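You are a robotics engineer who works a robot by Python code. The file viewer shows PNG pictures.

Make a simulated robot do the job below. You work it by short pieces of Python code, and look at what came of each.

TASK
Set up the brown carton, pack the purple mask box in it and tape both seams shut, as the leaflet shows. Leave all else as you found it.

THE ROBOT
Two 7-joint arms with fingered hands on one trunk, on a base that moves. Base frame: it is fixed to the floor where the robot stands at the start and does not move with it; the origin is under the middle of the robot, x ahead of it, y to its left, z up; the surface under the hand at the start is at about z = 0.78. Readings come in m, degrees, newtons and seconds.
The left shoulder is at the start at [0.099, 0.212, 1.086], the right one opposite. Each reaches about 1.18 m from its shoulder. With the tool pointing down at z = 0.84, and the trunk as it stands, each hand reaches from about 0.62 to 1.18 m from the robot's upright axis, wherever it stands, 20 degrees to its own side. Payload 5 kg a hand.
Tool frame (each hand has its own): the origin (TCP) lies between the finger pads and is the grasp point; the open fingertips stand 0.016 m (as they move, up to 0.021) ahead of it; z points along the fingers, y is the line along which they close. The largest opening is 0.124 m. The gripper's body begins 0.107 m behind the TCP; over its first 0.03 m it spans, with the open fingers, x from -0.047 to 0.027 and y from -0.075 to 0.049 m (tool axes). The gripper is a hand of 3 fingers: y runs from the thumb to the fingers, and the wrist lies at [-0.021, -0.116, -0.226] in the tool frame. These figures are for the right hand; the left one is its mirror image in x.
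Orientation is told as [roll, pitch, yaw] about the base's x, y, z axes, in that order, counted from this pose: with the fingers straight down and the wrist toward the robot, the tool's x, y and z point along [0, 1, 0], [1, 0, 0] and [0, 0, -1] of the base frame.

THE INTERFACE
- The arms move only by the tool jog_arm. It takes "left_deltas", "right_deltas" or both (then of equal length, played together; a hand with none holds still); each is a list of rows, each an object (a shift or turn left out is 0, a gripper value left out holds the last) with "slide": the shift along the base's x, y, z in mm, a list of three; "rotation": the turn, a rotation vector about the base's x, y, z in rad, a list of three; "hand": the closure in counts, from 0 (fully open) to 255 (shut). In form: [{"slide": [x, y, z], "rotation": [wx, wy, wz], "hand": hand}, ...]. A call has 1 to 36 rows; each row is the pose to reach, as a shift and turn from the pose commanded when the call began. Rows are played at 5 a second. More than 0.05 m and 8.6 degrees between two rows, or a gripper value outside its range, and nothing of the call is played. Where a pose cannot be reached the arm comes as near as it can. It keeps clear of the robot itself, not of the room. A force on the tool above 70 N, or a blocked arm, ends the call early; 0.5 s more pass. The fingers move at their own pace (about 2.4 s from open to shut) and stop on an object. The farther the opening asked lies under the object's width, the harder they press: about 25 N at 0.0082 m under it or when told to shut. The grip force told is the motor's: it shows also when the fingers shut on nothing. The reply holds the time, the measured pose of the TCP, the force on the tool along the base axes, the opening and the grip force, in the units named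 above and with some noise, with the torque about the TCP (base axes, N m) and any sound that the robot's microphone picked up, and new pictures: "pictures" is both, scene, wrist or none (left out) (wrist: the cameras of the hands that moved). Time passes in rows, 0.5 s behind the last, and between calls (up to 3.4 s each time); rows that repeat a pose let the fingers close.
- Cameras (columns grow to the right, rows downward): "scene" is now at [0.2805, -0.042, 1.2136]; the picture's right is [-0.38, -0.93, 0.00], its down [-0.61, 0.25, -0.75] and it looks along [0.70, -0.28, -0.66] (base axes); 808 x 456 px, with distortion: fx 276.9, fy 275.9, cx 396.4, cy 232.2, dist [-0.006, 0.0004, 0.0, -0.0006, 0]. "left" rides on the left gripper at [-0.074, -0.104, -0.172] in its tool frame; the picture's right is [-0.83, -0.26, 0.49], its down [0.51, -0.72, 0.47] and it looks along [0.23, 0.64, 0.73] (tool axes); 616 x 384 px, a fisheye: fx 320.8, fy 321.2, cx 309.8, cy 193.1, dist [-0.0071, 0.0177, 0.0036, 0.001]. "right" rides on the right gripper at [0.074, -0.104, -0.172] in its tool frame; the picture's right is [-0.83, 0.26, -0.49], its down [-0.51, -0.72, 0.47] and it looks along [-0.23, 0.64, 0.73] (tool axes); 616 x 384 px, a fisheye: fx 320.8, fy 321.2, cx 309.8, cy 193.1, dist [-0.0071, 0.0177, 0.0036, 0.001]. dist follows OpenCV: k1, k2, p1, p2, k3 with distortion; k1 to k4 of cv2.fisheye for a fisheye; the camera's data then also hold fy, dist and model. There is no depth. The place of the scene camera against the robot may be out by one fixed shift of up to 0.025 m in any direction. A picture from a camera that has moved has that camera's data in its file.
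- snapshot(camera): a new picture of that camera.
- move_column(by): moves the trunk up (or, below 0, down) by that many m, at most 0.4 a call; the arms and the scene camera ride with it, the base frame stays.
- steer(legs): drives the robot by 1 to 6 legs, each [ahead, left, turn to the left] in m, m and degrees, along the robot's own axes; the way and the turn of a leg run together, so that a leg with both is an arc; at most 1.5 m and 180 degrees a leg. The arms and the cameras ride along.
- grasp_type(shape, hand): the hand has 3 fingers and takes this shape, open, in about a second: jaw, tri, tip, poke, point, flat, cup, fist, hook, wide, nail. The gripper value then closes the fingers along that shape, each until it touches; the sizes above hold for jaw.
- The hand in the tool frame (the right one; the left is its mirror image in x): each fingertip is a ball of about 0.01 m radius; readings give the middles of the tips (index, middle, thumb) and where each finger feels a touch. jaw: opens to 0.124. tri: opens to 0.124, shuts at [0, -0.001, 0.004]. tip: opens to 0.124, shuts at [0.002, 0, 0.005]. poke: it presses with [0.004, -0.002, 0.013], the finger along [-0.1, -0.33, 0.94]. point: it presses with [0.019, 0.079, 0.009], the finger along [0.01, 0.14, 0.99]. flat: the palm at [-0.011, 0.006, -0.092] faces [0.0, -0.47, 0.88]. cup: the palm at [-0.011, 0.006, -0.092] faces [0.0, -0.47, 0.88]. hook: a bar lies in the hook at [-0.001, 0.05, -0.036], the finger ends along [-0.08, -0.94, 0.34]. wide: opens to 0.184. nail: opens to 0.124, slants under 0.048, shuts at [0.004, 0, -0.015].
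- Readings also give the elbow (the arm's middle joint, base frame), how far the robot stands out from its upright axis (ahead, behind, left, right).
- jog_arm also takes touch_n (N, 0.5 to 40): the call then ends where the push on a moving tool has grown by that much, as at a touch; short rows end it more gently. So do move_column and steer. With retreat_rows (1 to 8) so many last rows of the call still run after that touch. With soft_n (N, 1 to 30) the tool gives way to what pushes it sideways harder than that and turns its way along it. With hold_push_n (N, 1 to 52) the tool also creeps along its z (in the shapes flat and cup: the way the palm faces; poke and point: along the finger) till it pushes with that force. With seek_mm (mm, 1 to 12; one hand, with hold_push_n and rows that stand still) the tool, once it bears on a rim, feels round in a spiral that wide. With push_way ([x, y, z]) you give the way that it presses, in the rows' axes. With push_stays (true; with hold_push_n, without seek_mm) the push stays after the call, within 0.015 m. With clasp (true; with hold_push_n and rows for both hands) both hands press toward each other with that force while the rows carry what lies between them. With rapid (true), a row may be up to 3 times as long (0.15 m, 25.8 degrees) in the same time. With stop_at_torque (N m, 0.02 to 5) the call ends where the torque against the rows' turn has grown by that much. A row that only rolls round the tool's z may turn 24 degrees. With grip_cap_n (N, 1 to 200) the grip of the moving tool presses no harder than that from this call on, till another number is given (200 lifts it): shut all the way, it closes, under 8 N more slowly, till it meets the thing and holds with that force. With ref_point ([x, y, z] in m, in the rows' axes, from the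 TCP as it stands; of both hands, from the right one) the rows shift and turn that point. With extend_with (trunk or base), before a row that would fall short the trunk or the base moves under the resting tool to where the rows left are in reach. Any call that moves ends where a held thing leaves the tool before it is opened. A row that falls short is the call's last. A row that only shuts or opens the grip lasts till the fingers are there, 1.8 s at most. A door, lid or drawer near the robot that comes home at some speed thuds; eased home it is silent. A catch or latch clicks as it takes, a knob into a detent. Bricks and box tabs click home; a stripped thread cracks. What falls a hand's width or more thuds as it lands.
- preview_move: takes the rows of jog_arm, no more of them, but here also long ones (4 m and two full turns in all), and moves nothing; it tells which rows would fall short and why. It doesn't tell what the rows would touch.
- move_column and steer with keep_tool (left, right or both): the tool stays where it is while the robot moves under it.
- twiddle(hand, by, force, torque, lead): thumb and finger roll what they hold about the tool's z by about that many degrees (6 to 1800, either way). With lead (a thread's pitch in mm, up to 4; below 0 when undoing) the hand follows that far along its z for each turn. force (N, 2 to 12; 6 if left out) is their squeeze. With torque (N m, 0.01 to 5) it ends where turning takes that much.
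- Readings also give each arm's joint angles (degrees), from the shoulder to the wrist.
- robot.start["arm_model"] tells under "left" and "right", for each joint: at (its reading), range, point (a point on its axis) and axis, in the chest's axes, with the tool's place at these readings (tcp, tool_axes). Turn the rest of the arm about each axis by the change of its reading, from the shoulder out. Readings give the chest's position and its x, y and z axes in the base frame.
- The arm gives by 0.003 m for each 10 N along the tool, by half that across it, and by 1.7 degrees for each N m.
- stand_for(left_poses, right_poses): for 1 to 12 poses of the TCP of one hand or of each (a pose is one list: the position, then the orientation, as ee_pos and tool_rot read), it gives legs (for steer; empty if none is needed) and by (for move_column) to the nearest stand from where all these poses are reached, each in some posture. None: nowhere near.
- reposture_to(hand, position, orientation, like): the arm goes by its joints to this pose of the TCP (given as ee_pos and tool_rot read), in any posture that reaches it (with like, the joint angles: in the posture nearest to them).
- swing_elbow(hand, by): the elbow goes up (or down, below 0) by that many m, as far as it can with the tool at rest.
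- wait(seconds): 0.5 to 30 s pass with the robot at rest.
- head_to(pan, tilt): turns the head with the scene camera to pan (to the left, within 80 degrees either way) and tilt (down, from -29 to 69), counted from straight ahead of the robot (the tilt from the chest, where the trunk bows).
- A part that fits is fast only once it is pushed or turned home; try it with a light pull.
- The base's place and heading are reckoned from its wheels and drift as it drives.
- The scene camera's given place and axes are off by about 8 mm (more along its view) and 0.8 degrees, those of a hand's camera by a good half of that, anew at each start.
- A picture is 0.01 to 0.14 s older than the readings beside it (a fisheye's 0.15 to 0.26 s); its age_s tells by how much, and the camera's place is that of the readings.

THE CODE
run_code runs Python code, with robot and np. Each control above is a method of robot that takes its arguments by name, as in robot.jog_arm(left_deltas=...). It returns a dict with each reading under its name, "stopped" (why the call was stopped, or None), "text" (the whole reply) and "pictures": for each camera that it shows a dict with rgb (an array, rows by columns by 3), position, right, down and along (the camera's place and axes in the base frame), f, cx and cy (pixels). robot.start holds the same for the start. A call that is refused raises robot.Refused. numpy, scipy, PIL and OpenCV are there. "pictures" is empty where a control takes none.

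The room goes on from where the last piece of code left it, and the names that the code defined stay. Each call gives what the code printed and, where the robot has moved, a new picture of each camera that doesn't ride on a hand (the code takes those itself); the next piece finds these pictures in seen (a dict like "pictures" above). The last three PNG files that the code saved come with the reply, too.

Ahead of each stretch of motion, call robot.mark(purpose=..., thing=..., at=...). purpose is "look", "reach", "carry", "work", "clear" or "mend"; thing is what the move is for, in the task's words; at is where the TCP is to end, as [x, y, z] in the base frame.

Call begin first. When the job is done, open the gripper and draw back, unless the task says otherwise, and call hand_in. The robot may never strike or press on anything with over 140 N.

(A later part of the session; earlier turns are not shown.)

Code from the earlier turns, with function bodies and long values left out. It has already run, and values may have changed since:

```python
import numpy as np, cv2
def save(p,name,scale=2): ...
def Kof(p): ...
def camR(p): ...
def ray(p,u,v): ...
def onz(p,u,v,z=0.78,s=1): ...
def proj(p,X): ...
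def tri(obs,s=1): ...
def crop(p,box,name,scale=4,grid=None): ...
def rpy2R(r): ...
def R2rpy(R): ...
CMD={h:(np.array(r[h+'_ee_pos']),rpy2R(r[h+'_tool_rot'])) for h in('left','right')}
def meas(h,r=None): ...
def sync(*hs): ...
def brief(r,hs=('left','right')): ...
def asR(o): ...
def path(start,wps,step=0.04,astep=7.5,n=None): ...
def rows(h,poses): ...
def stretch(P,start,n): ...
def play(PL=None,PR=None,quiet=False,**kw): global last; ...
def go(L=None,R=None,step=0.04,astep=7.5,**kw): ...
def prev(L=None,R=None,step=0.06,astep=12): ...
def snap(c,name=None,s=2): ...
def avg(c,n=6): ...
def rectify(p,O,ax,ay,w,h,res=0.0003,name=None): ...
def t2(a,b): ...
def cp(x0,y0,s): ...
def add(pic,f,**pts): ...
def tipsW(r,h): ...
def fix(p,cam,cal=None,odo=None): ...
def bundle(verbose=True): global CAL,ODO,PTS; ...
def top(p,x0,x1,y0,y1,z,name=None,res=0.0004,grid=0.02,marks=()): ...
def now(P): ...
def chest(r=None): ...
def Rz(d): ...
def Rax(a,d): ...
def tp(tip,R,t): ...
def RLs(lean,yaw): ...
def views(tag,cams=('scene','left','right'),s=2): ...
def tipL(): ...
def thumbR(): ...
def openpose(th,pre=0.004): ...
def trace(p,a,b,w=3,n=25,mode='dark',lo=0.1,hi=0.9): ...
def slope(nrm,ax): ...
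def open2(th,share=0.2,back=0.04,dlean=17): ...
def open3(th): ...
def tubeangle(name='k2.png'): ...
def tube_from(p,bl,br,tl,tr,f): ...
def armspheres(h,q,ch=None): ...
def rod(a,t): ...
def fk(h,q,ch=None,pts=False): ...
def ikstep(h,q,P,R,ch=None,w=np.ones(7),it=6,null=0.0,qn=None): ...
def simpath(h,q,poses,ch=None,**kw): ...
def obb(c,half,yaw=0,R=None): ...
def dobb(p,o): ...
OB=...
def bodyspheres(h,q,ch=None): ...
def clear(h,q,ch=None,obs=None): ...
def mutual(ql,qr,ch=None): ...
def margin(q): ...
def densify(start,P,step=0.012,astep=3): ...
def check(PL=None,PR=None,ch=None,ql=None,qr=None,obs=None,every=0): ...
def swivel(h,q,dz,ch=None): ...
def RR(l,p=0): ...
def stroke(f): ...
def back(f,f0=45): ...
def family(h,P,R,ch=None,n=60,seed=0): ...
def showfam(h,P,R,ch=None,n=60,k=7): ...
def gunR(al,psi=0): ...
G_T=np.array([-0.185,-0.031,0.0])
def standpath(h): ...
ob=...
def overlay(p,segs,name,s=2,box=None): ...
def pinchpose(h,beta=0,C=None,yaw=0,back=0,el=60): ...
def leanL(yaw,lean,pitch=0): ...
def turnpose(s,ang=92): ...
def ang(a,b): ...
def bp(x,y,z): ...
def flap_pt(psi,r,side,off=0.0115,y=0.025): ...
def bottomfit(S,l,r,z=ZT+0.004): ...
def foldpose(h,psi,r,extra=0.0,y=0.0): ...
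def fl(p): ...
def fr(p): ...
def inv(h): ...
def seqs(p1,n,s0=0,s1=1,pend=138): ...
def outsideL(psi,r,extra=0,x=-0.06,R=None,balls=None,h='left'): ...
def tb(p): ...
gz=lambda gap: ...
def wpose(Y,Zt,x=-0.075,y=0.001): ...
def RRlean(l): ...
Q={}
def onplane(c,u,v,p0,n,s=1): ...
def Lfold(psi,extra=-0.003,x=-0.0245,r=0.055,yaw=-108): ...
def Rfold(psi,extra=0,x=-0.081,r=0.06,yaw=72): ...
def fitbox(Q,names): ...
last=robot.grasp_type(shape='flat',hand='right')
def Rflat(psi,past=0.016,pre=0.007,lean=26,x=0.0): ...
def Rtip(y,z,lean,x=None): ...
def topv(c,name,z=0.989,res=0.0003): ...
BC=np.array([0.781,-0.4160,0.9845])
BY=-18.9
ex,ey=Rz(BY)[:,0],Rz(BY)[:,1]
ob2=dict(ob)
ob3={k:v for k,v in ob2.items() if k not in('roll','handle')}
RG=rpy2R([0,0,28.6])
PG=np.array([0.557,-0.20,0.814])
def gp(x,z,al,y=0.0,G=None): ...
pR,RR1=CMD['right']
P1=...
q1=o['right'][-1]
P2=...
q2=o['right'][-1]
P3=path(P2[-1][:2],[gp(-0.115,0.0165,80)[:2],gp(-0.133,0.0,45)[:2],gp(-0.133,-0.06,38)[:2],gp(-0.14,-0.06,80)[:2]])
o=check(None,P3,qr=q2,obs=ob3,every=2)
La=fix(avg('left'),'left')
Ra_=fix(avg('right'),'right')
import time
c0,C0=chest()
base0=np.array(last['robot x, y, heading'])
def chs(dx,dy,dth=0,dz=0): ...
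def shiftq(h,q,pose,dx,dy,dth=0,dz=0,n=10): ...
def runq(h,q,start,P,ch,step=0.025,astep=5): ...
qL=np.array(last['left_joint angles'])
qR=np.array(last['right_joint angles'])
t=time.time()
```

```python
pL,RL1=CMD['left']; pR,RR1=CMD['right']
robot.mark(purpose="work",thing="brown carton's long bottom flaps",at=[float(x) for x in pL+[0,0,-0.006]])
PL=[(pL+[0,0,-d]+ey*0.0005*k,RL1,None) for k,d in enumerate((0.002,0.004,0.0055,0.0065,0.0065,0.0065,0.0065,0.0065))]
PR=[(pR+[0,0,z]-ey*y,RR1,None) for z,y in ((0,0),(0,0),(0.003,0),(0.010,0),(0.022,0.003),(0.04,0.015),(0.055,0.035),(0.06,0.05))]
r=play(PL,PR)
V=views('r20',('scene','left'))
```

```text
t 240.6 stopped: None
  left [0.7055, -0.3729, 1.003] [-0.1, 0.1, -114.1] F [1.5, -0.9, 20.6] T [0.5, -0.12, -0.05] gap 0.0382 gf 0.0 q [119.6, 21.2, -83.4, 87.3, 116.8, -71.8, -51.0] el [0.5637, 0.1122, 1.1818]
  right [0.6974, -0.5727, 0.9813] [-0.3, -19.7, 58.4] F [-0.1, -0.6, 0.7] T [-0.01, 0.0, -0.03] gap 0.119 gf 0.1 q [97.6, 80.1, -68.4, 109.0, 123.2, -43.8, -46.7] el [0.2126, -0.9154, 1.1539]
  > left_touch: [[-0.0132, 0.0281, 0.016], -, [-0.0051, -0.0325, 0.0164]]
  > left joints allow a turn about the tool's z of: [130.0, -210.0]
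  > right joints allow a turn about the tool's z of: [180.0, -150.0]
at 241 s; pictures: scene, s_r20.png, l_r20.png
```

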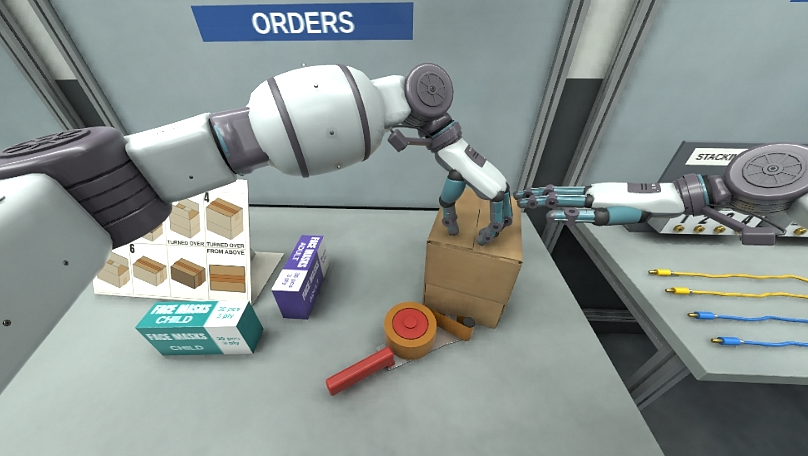

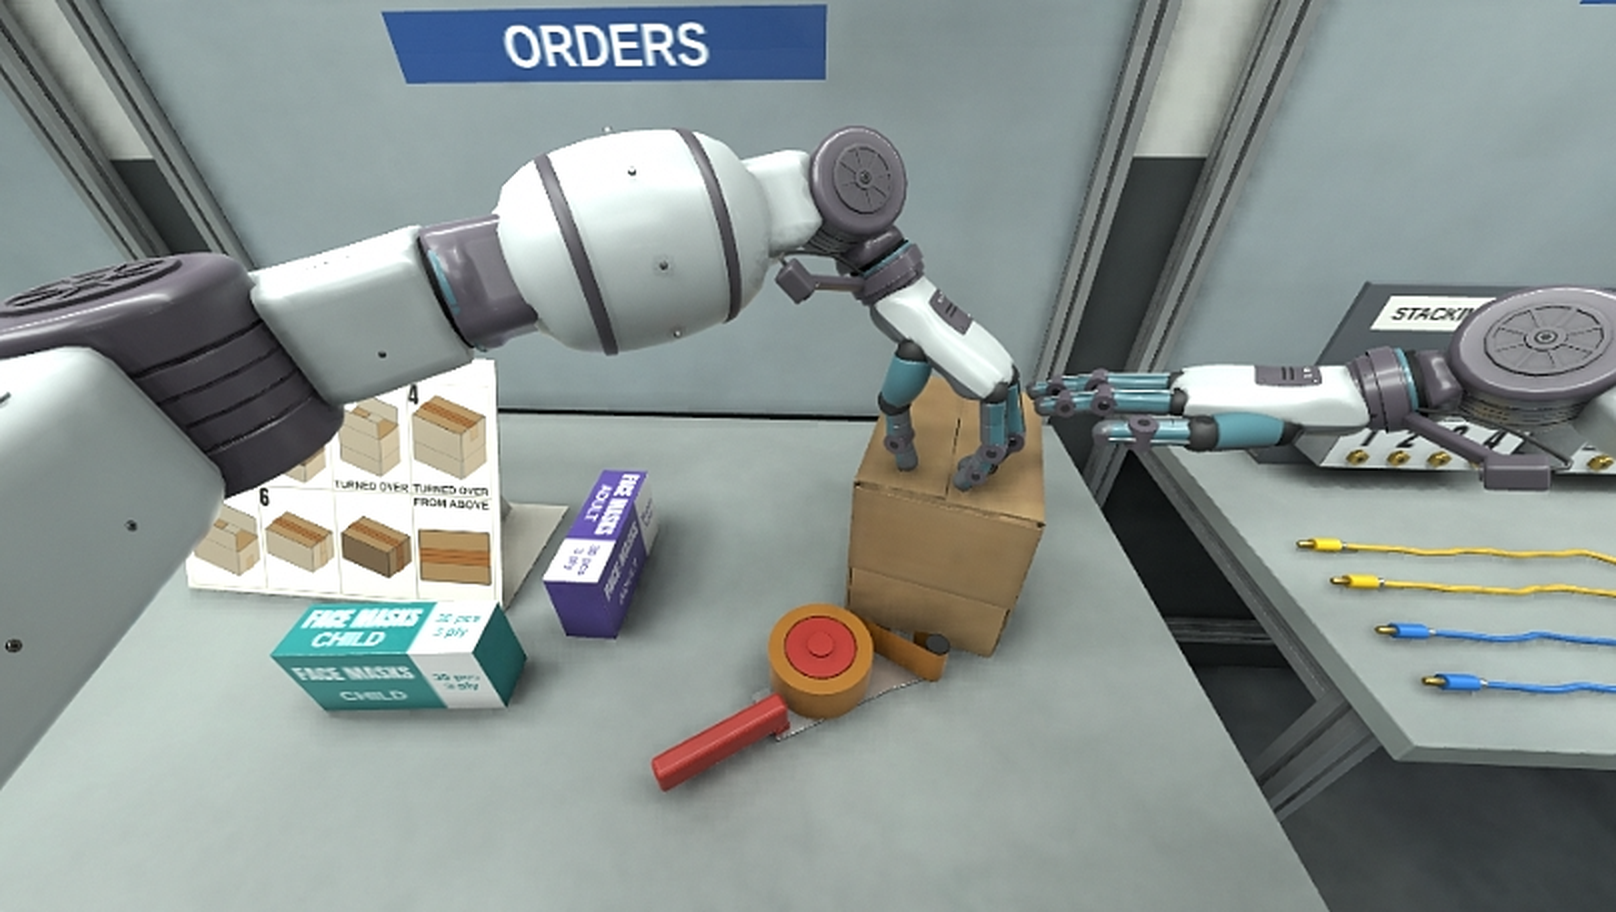

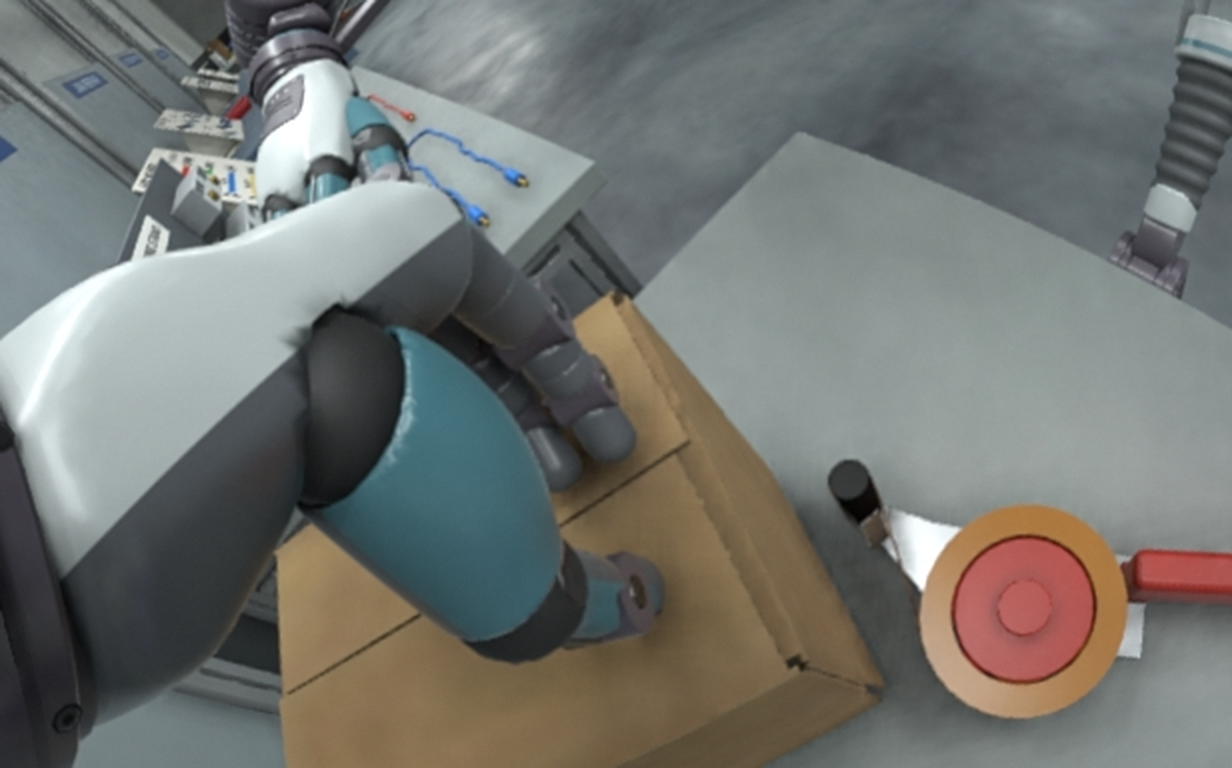

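```python
robot.mark(purpose="reach",thing="tape gun",at=[float(x) for x in PG])
last=robot.steer(legs=[[-0.12,0,-10]],keep_tool='left'); brief(last); print(last['robot x, y, heading'])
last=robot.grasp_type(shape='jaw',hand='right'); brief(last)
sync('right'); print(CMD['left'][0],meas('left')[0])
V=views('r21')
```

```text
t 243.8 stopped: None
  left [0.7036, -0.374, 1.0054] [-0.3, 0.1, -114.4] F [1.8, 0.6, 18.6] T [0.31, -0.06, -0.04] gap 0.0347 gf 0.5 q [119.6, 25.8, -82.6, 70.5, 119.0, -77.7, -61.3] el [0.4931, 0.0585, 1.1837]
  right [0.5083, -0.6756, 0.9815] [-0.3, -19.7, 48.1] F [0.2, 0.1, -0.9] T [0.0, 0.0, 0.0] gap 0.119 gf 0.2 q [97.7, 80.1, -68.4, 109.1, 123.2, -43.8, -46.7] el [-0.0297, -0.9308, 1.1556]
  > left_touch: [[-0.0141, 0.0257, 0.0164], [0.0118, 0.0248, 0.0158], [-0.0029, -0.0299, 0.0151]]
[-0.0974, -0.2277, -10.0]
t 244.7 stopped: None
  left [0.7047, -0.3757, 1.0079] [-0.2, 0.2, -114.4] F [0.4, 0.6, 8.7] T [0.12, 0.0, -0.03] gap 0.034 gf 0.2 q [119.8, 25.8, -82.3, 70.6, 118.8, -78.0, -61.1] el [0.4923, 0.059, 1.1823]
  right [0.5089, -0.677, 0.9792] [-0.3, -19.7, 48.2] F [0.0, -0.1, -0.1] T [-0.02, 0.0, 0.02] gap 0.1201 gf 0.0 q [97.7, 80.1, -68.4, 109.0, 123.2, -43.8, -46.7] el [-0.0297, -0.9308, 1.1556]
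  > left_touch: [[-0.0139, 0.0256, 0.0169], [0.0108, 0.0244, 0.0169], [-0.0032, -0.0318, 0.0157]]
[ 0.71   -0.3669  0.993 ] [ 0.7047 -0.3757  1.0079]
at 245 s; pictures: scene, s_r21.png, l_r21.png, r_r21.png
```

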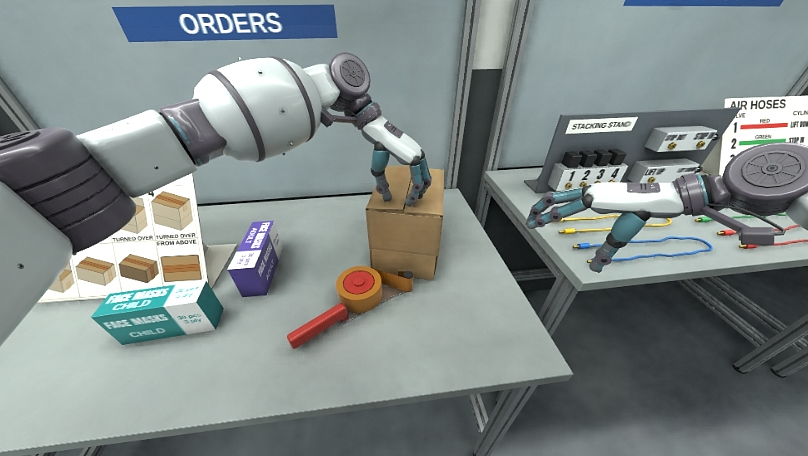

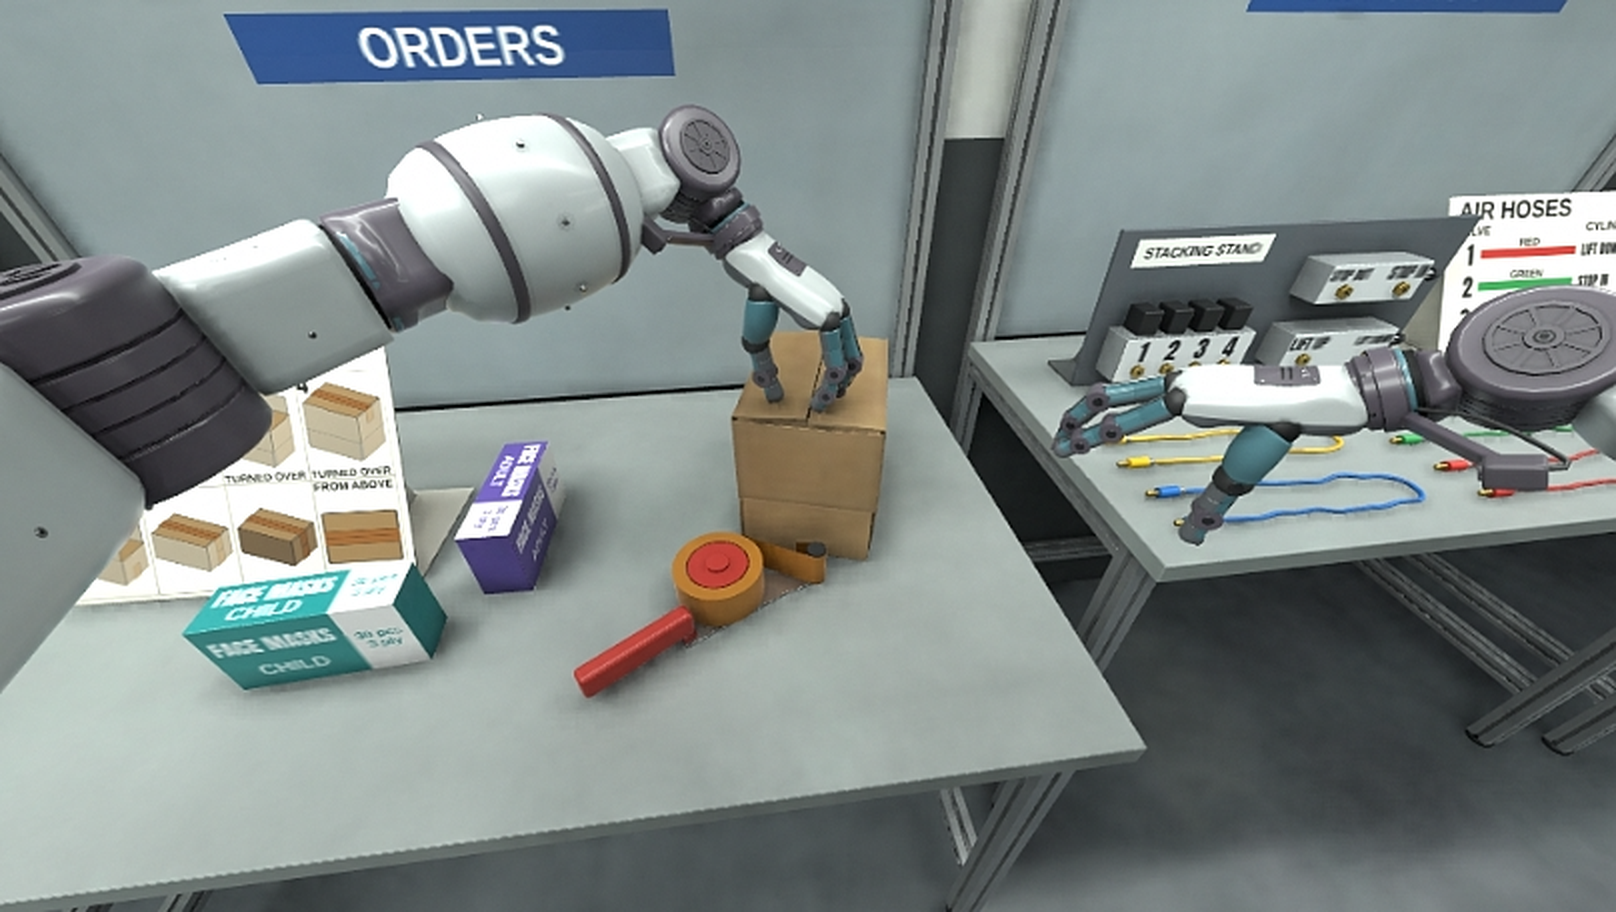

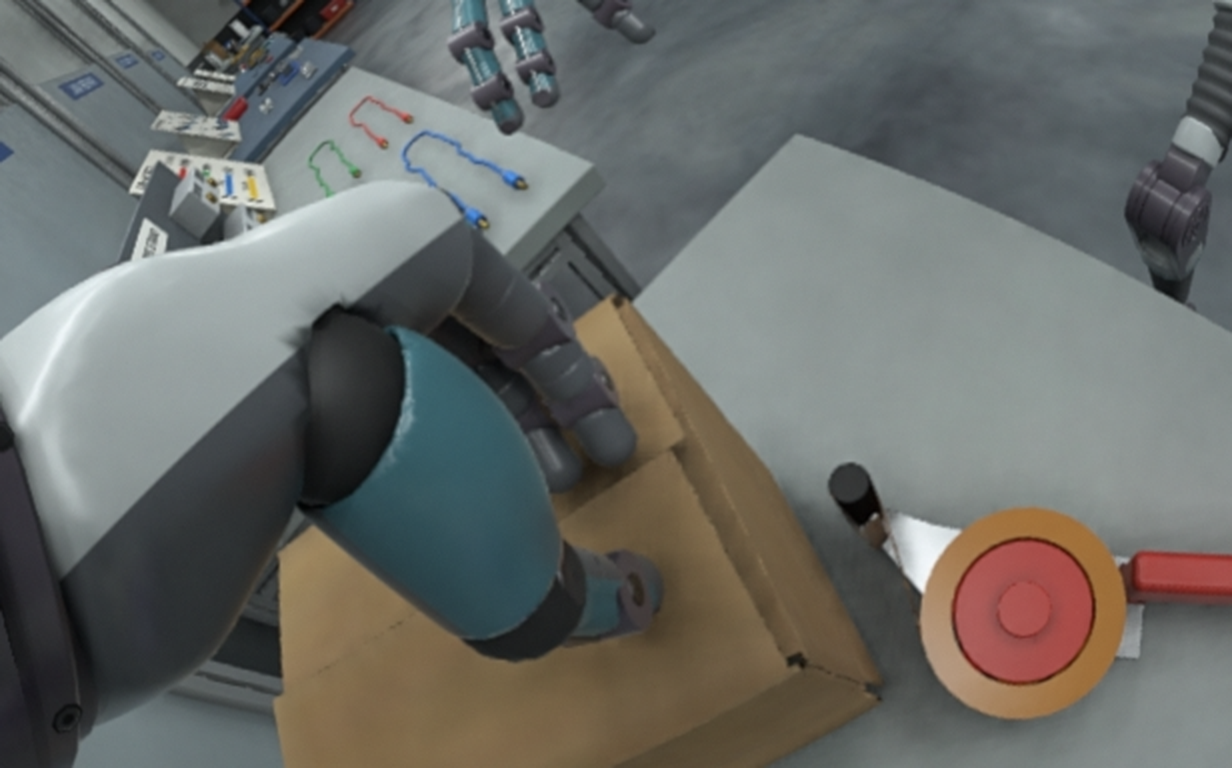

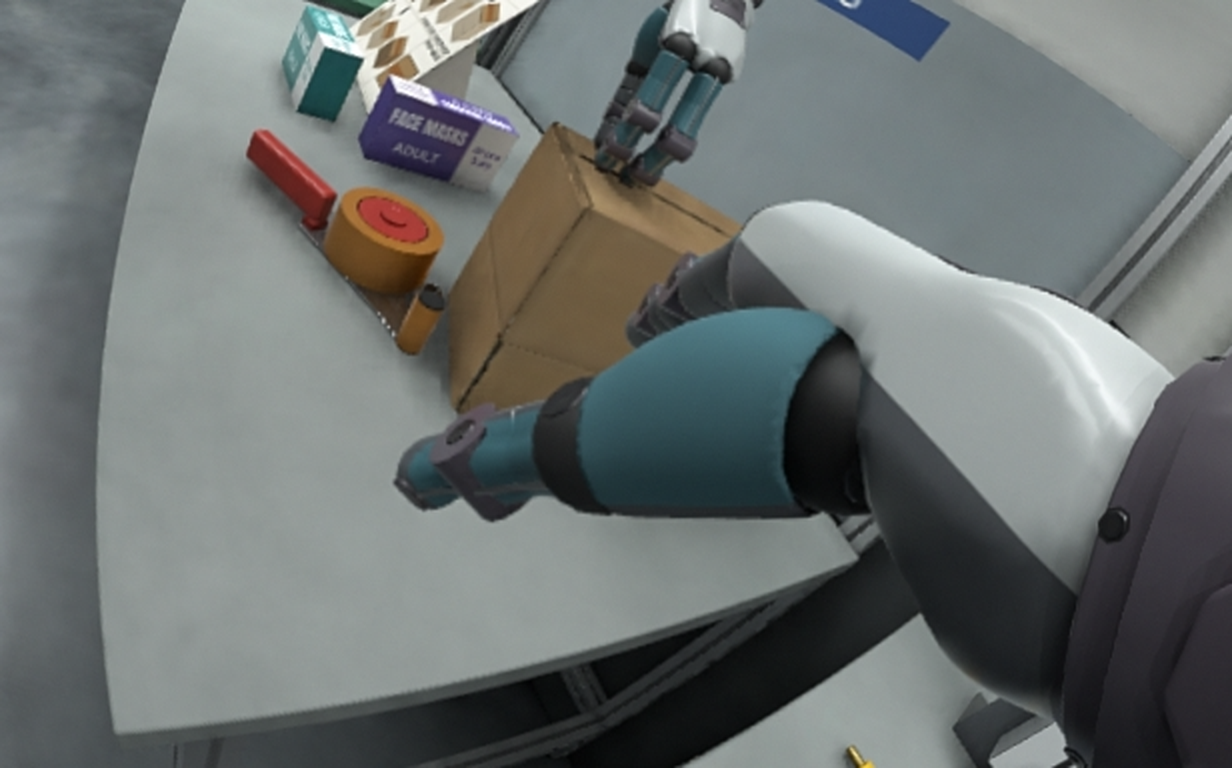

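```python
Sa=fix(avg('scene'),'scene'); La=fix(avg('left'),'left'); Ra_=fix(avg('right'),'right')
crop(Sa,(275,255,435,360),'c1.png',8,10); crop(Ra_,(115,55,235,185),'c2.png',8,10); crop(La,(400,220,616,384),'c3.png',5,10)
```

```text
at 245 s; pictures: c1.png, c2.png, c3.png
```

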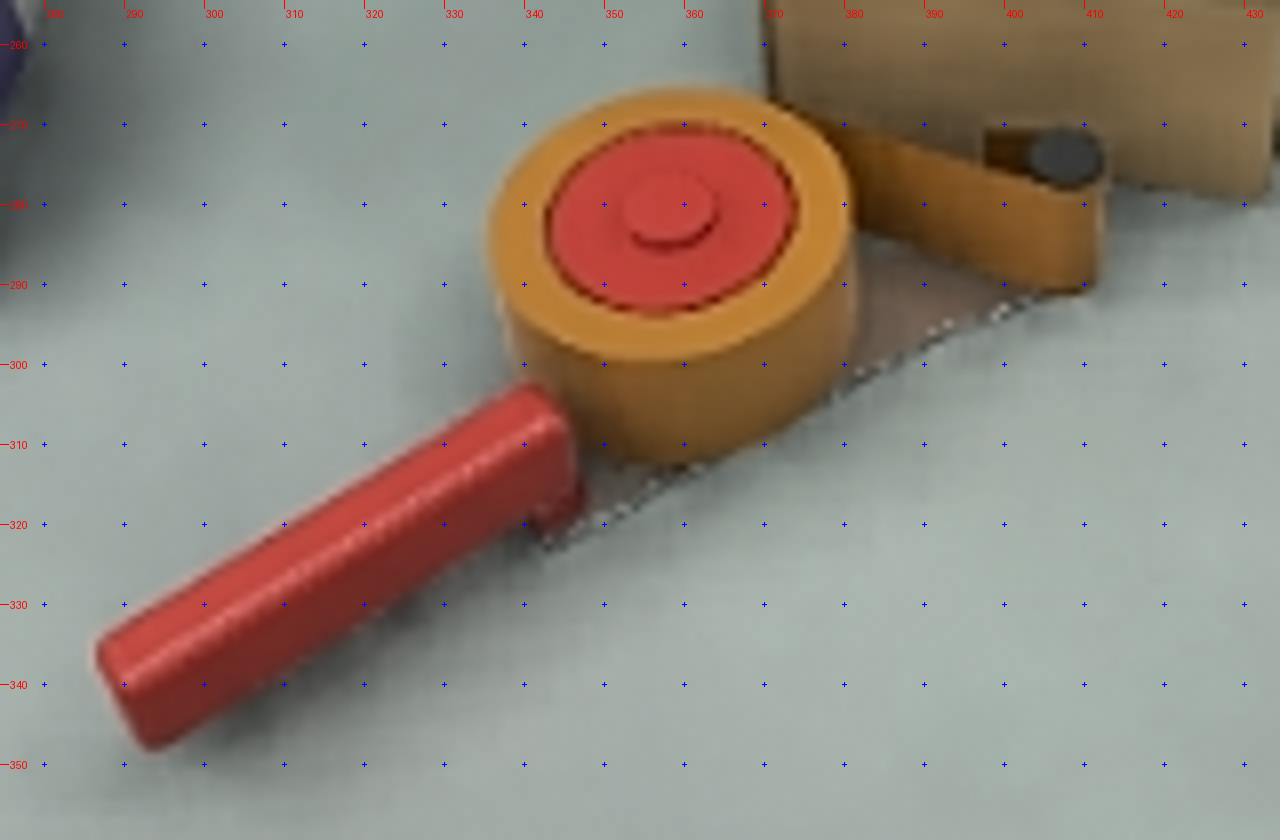

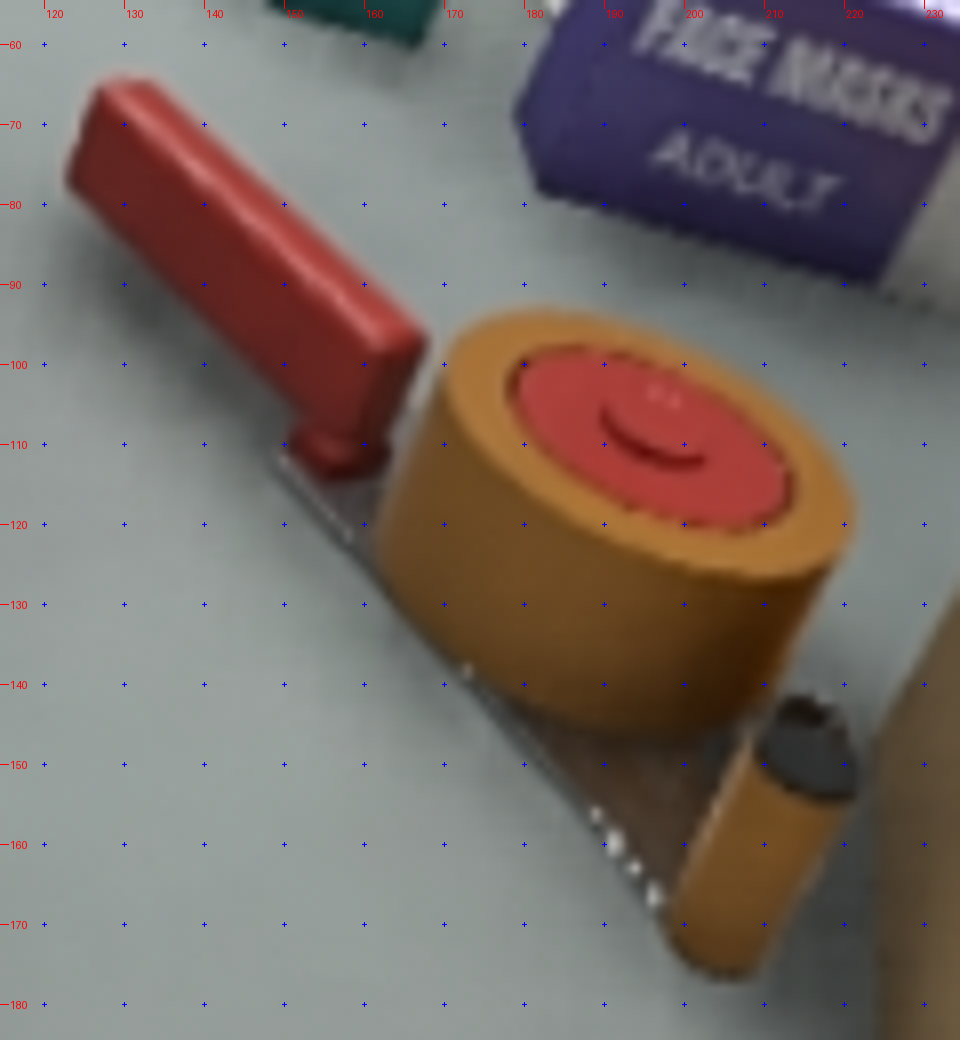

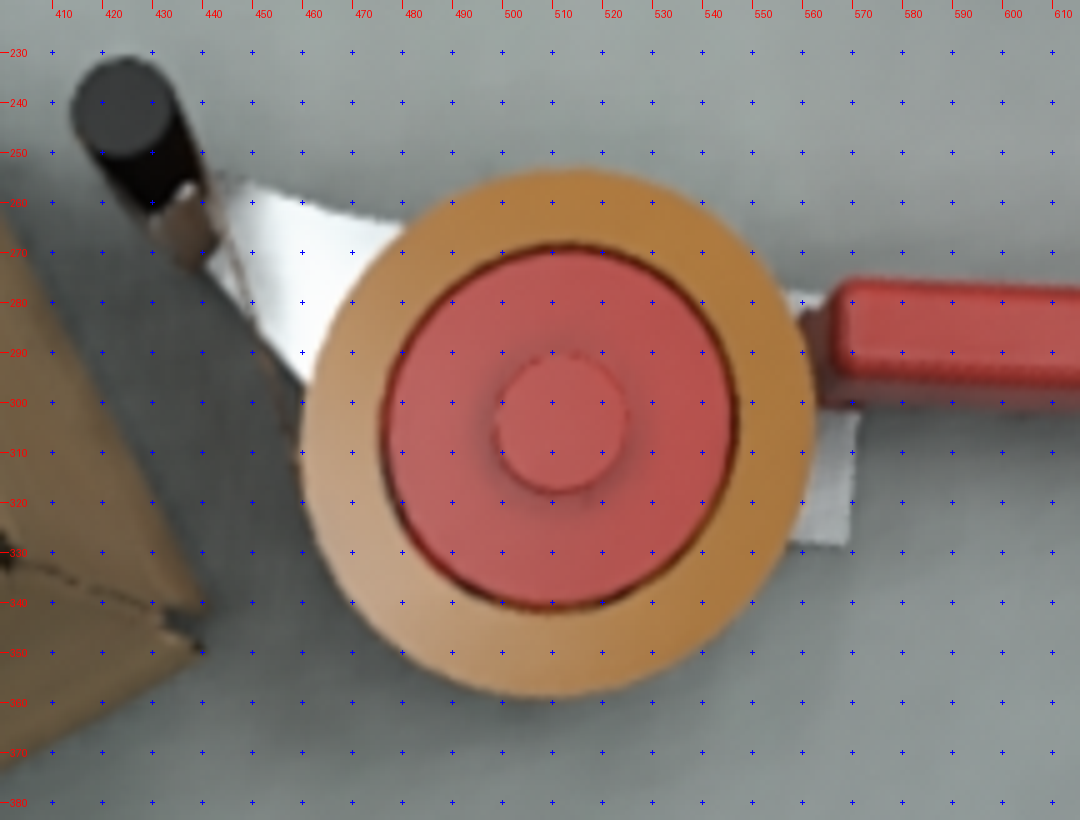

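```python
c1=cp(275,255,8); c2=cp(115,55,8); c3=cp(400,220,5)
for nm,o in dict(roller=[(Sa,*c1(1067,158)),(Ra_,*c2(808,762)),(La,*c3(123,107))],hub=[(Sa,*c1(668,205)),(Ra_,*c2(658,420)),(La,*c3(561,424))],
  hfront=[(Sa,*c1(548,403)),(Ra_,*c2(400,342)),(La,*c3(840,322))],hrear=[(Sa,*c1(112,665)),(Ra_,*c2(122,82))],hrearlow=[(Sa,*c1(152,750)),(Ra_,*c2(66,182))]).items():
    p,e=tri(o); Q[nm]=p; print(nm,p.round(4),e)
for nm,o in dict(roller=[(Sa,*c1(1067,158)),(Ra_,*c2(808,762))],hub=[(Sa,*c1(668,205)),(Ra_,*c2(658,420))],hfront=[(Sa,*c1(548,403)),(Ra_,*c2(400,342))]).items():
    p,e=tri(o); print(nm,p.round(4),e)
print(onz(Sa,*c1(1067,158),0.836),onz(Ra_,*c2(808,762),0.836),onz(La,*c3(123,107),0.836))
print(onz(Sa,*c1(548,403),0.824),onz(Ra_,*c2(400,342),0.824),onz(La,*c3(840,322),0.824),onz(Sa,*c1(112,665),0.824),onz(Ra_,*c2(122,82),0.824))
```

```text
roller [ 0.6208 -0.3818  0.8378] [0.0014, 0.0006, 0.0018]
hub [ 0.6222 -0.2609  0.8407] [0.0012, 0.0013, 0.0023]
hfront [ 0.5684 -0.2218  0.8257] [0.0014, 0.0015, 0.0025]
hrear [ 0.5066 -0.1105  0.8269] [0.0002, 0.0002]
hrearlow [ 0.5003 -0.114   0.797 ] [0.0003, 0.0003]
roller [ 0.6208 -0.3807  0.8372] [0.0002, 0.0002]
hub [ 0.6214 -0.2597  0.8409] [0.0001, 0.0001]
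hfront [ 0.5675 -0.2207  0.8263] [0.0003, 0.0003]
[ 0.6216 -0.3809  0.836 ] [ 0.6224 -0.3788  0.836 ] [ 0.6212 -0.3843  0.836 ]
[ 0.5691 -0.2205  0.824 ] [ 0.5697 -0.216   0.824 ] [ 0.5694 -0.2238  0.824 ] [ 0.5083 -0.1097  0.824 ] [ 0.5085 -0.1037  0.824 ]
at 245 s; pictures: none, as the robot has not moved
```

```python
GUN0=dict(roller=Q['roller'].copy(),hub=Q['hub'].copy())
RG=rpy2R([0,0,28.9]); PG=np.array([0.5535,-0.1953,0.8125])
CMD['left']=(meas('left')[0]+[0,0,-0.004],meas('left')[1])
pL,RL1=CMD['left']
PR=path(CMD['right'],[([0.50,-0.42,0.96],[0,-8,38],131),([0.53,-0.25,0.915],[0,0,30],131),(PG+[0,0,0.06],RG,131)])
PL=[(pL+[0,0,-min(0.006,0.0015*(k+1))],RL1,None) for k in range(len(PR))]
o=check(None,PR+path(PR[-1][:2],[(PG,RG)]),obs=ob2)
r=play(PL,PR)
V=views('r22',('scene','right'))
```

```text
right n 16 err 0.0000@9 clear 0.052 palm2-roll@15 margin (15, 4) @ 6 qend [100.  25. -87. 113.  42. -68.  53.] elbow [ 0.33 -0.69  1.03]
mutual 0.128 palm2 palm2
t 248.4 stopped: None
  left [0.706, -0.3748, 1.0037] [-0.2, 0.3, -114.4] F [-0.1, -0.3, 13.3] T [0.26, -0.04, -0.03] gap 0.0343 gf 0.5 q [119.5, 25.7, -82.3, 70.4, 118.5, -78.0, -61.2] el [0.489, 0.0587, 1.1833]
  right [0.5546, -0.1925, 0.874] [0.0, 0.1, 28.8] F [0.1, 0.3, -0.4] T [-0.05, -0.04, 0.01] gap 0.0606 gf 0.1 q [104.1, 24.6, -83.4, 114.8, 47.2, -72.1, 52.6] el [0.3409, -0.6926, 1.0618]
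  > left_touch: [[-0.0141, 0.0271, 0.0159], [0.0102, 0.0235, 0.0163], [-0.0036, -0.0318, 0.0157]]
  > left joints allow a turn about the tool's z of: [100.0, -230.0]
  > right joints allow a turn about the tool's z of: [120.0, -140.0]
at 248 s; pictures: scene, s_r22.png, r_r22.png
```

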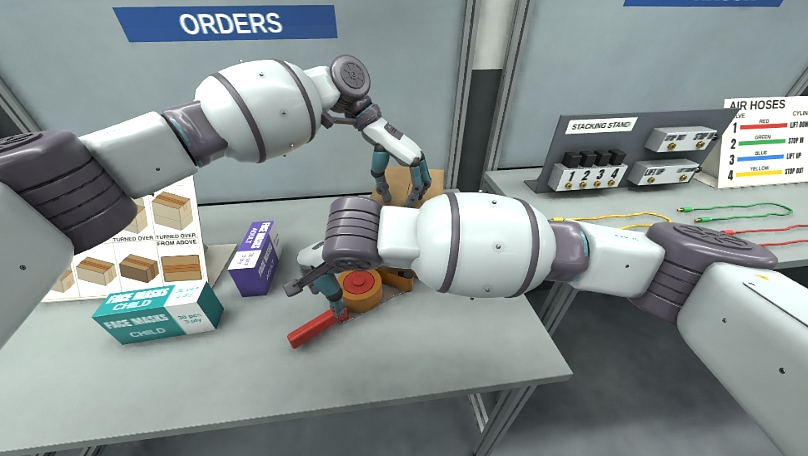

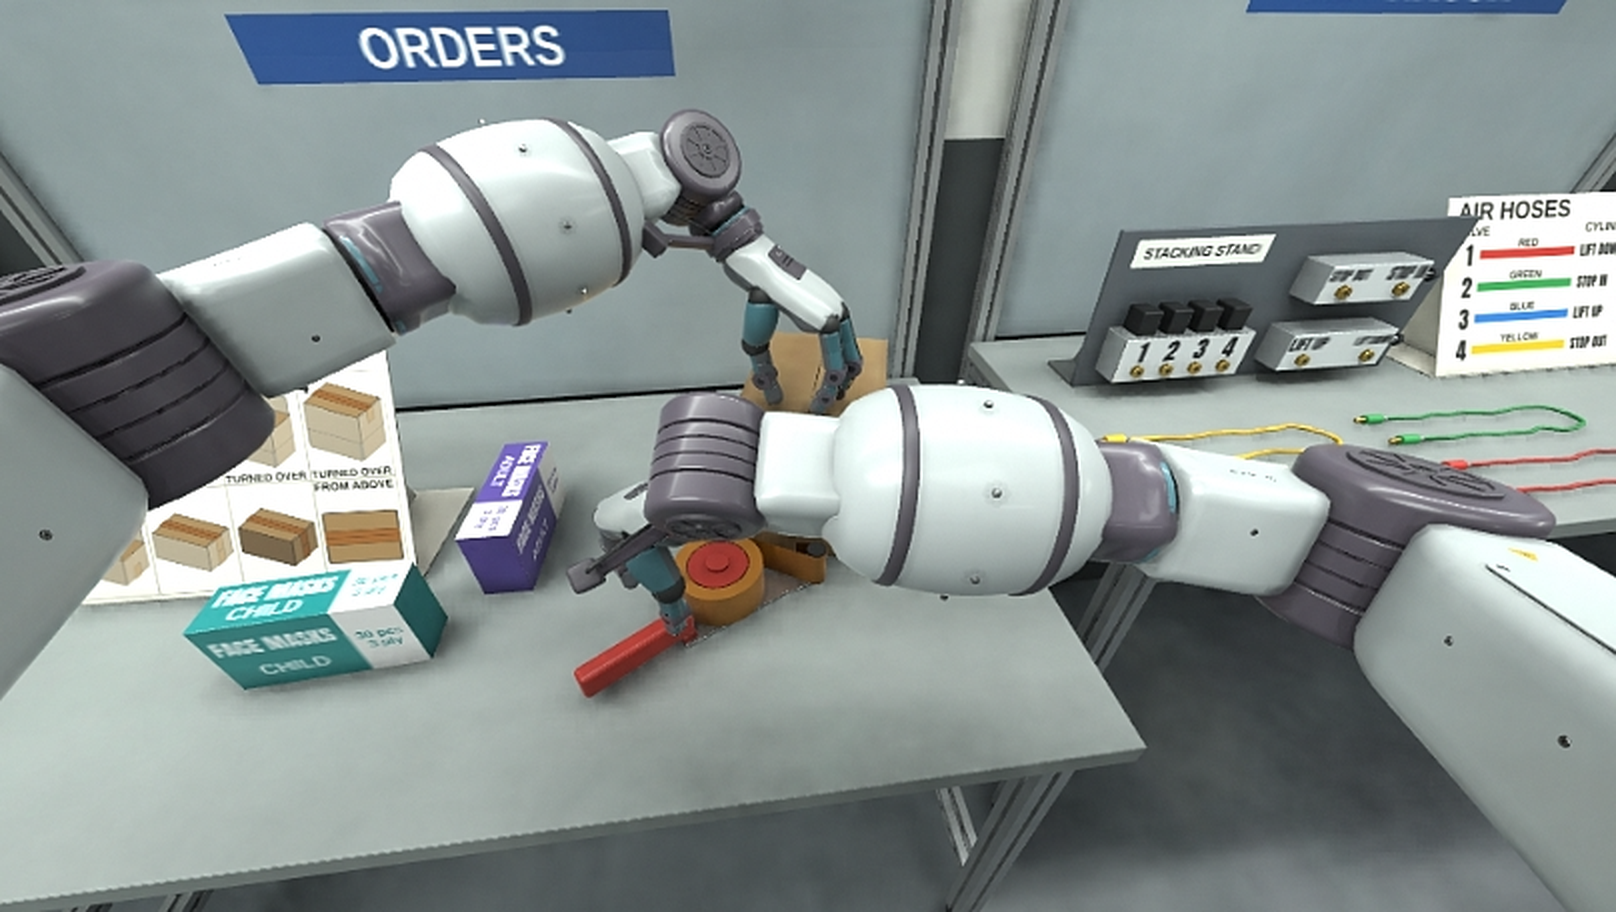

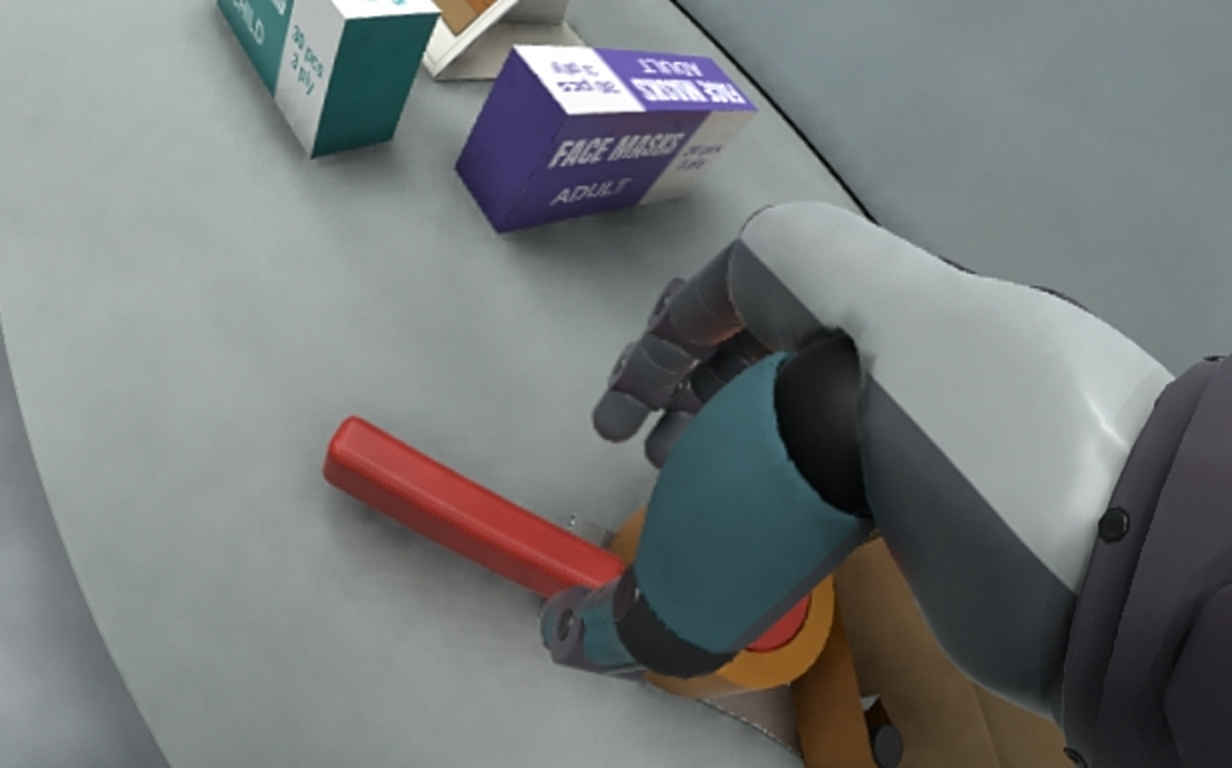

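```python
R_=V['right']; print(onz(R_,343,438,0.826,2),onz(R_,888,745,0.837,2))
sync('right'); pL,RL1=CMD['left']
PR=path(CMD['right'],[(PG,RG,150)],0.02)
r=play([(pL+[0,0,-0.001*(k+1)],RL1,None) for k in range(3)],PR,touch_n=12)
if not r['stopped']:
    r=play(None,[(PG,RG,255)]*5); print(r['right_fingertips'])
V=views('r23',('left','right')); Rg0=fix(avg('right'),'right'); Rg0['tool']=meas('right')
```

```text
[ 0.5057 -0.1125  0.826 ] [ 0.6222 -0.3832  0.837 ]
t 251.3 stopped: None
  left [0.7057, -0.3752, 1.0036] [-0.1, 0.4, -114.4] F [1.3, 0.5, 19.2] T [0.31, -0.05, -0.01] gap 0.0344 gf 0.8 q [119.3, 25.7, -82.2, 70.4, 118.3, -77.9, -61.3] el [0.489, 0.0587, 1.1833]
  right [0.5511, -0.1978, 0.8125] [0.0, 0.0, 28.9] F [-0.2, -0.2, -0.1] T [0.0, 0.02, -0.02] gap 0.0509 gf 0.2 q [100.0, 25.0, -86.7, 112.9, 41.8, -68.0, 53.0] el [0.3252, -0.6936, 1.0343]
  > left_touch: [[-0.0138, 0.0266, 0.0164], [0.01, 0.0236, 0.0163], [-0.0042, -0.0323, 0.0161]]
  > left joints allow a turn about the tool's z of: [100.0, -230.0]
  > right joints allow a turn about the tool's z of: [120.0, -210.0]
t 254.7 stopped: None
  right [0.5514, -0.1981, 0.8126] [0.0, 0.0, 28.9] F [0.8, -1.6, -0.2] T [0.0, -0.02, 0.03] gap 0.0195 gf 25.0 q [100.0, 25.1, -86.7, 113.0, 41.8, -68.0, 53.0] el [0.3252, -0.6936, 1.0343]
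  > left_mean force: [0.79, 0.46, 18.59]
  > left_touch: [[-0.0135, 0.0263, 0.0158], [0.0099, 0.0233, 0.0159], [-0.0044, -0.0319, 0.0155]]
  > right_mean force: [0.25, -0.03, 0.13]
  > right_touch: [[0.0091, 0.0128, 0.0046], [-0.0157, 0.0135, 0.0042], [0.0007, -0.0091, 0.0021]]
  > right joints allow a turn about the tool's z of: [120.0, -210.0]
[[0.0093, 0.0194, 0.0045], [-0.0166, 0.0205, 0.0033], [0.0007, -0.0168, 0.0023]]
at 255 s; pictures: scene, l_r23.png, r_r23.png
```

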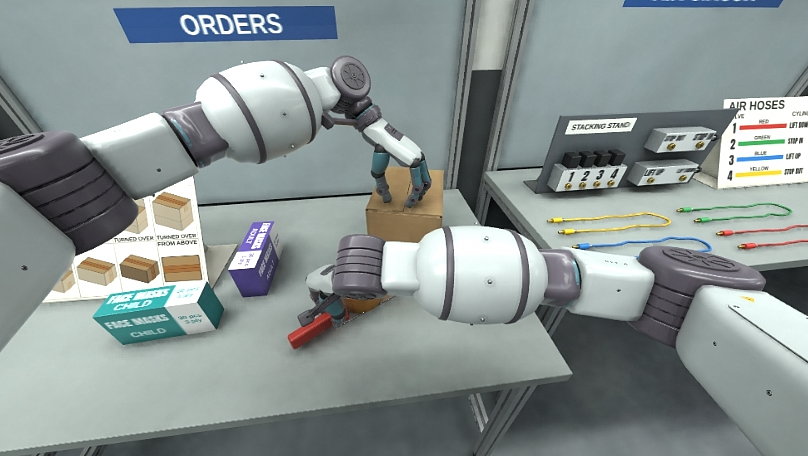

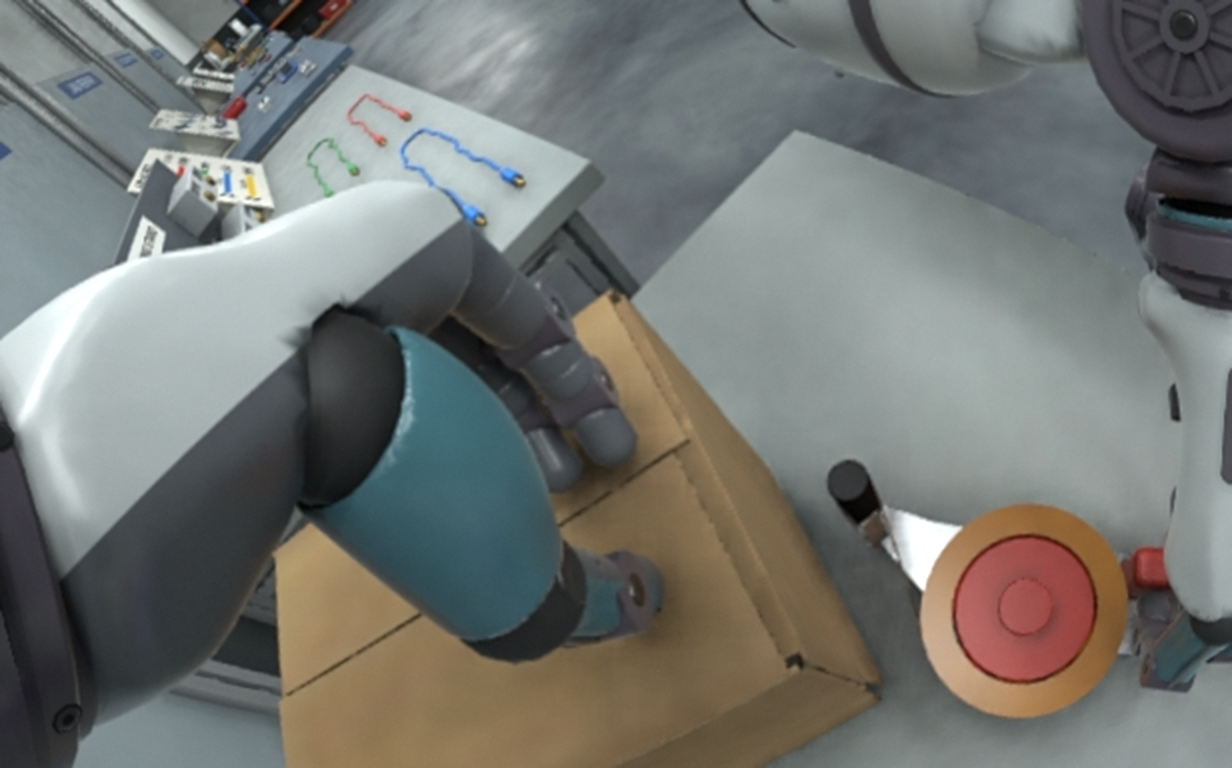

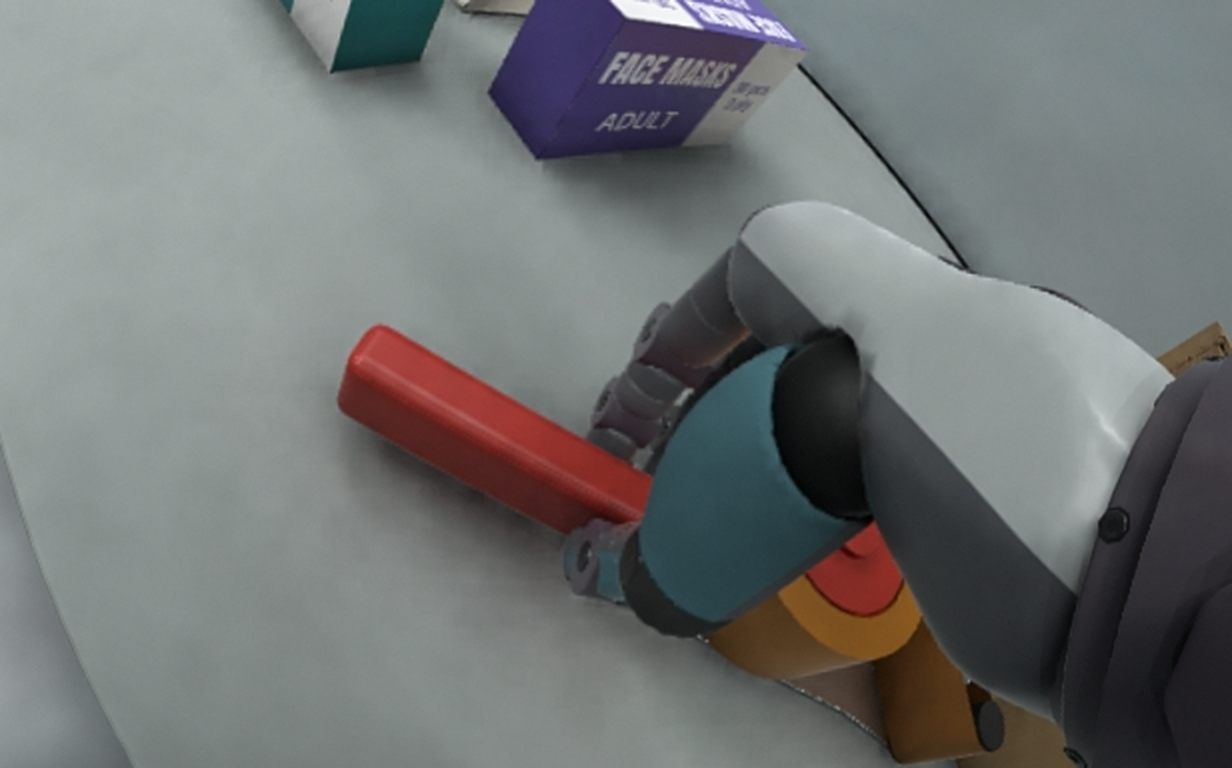

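```python
PGm,RGm=meas('right'); print(RGm.T@(GUN0['roller']-PGm), RGm.T@(GUN0['hub']-PGm), RGm.T@(Q['hrear']-PGm))
GT0=dict(roller=RGm.T@(GUN0['roller']-PGm),hub=RGm.T@(GUN0['hub']-PGm),rear=RGm.T@(Q['hrear']-PGm))
robot.mark(purpose="carry",thing="tape gun",at=[float(x) for x in gp(0.14,-0.05,105)[0]])
P=[(PG+d,RG,255) for d in ([0,0,0.004],[-0.002,0,0.012],[-0.006,0,0.024],[-0.012,0,0.035])]
r=play(None,P+[P[-1]]*2); print(r['right_fingertips'])
V=views('r24',('scene','left','right'))
```

```text
[-0.1944 -0.028  -0.0252] [-0.0891  0.0316 -0.0281] [ 0.0983  0.0031 -0.0143]
t 256.0 stopped: None
  right [0.5407, -0.1967, 0.8474] [0.2, 0.2, 28.9] F [0.0, -1.3, -4.3] T [0.12, 0.18, 0.03] gap 0.0194 gf 24.9 q [101.6, 25.5, -84.6, 116.0, 44.5, -71.1, 53.6] el [0.3309, -0.6995, 1.0476]
  > left_mean force: [0.81, 0.93, 18.74]
  > left_touch: [[-0.0142, 0.026, 0.0159], [0.0098, 0.024, 0.0157], [-0.0037, -0.0317, 0.0164]]
  > right_mean force: [-0.43, -0.32, -3.33]
  > right_touch: [[0.0101, 0.0126, 0.0036], [-0.0164, 0.0141, 0.0044], [0.0, -0.0092, 0.0027]]
  > right joints allow a turn about the tool's z of: [120.0, -220.0]
[[0.0093, 0.0194, 0.0045], [-0.0157, 0.0209, 0.0053], [0.0005, -0.017, 0.0033]]
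at 256 s; pictures: scene, s_r24.png, l_r24.png, r_r24.png
```

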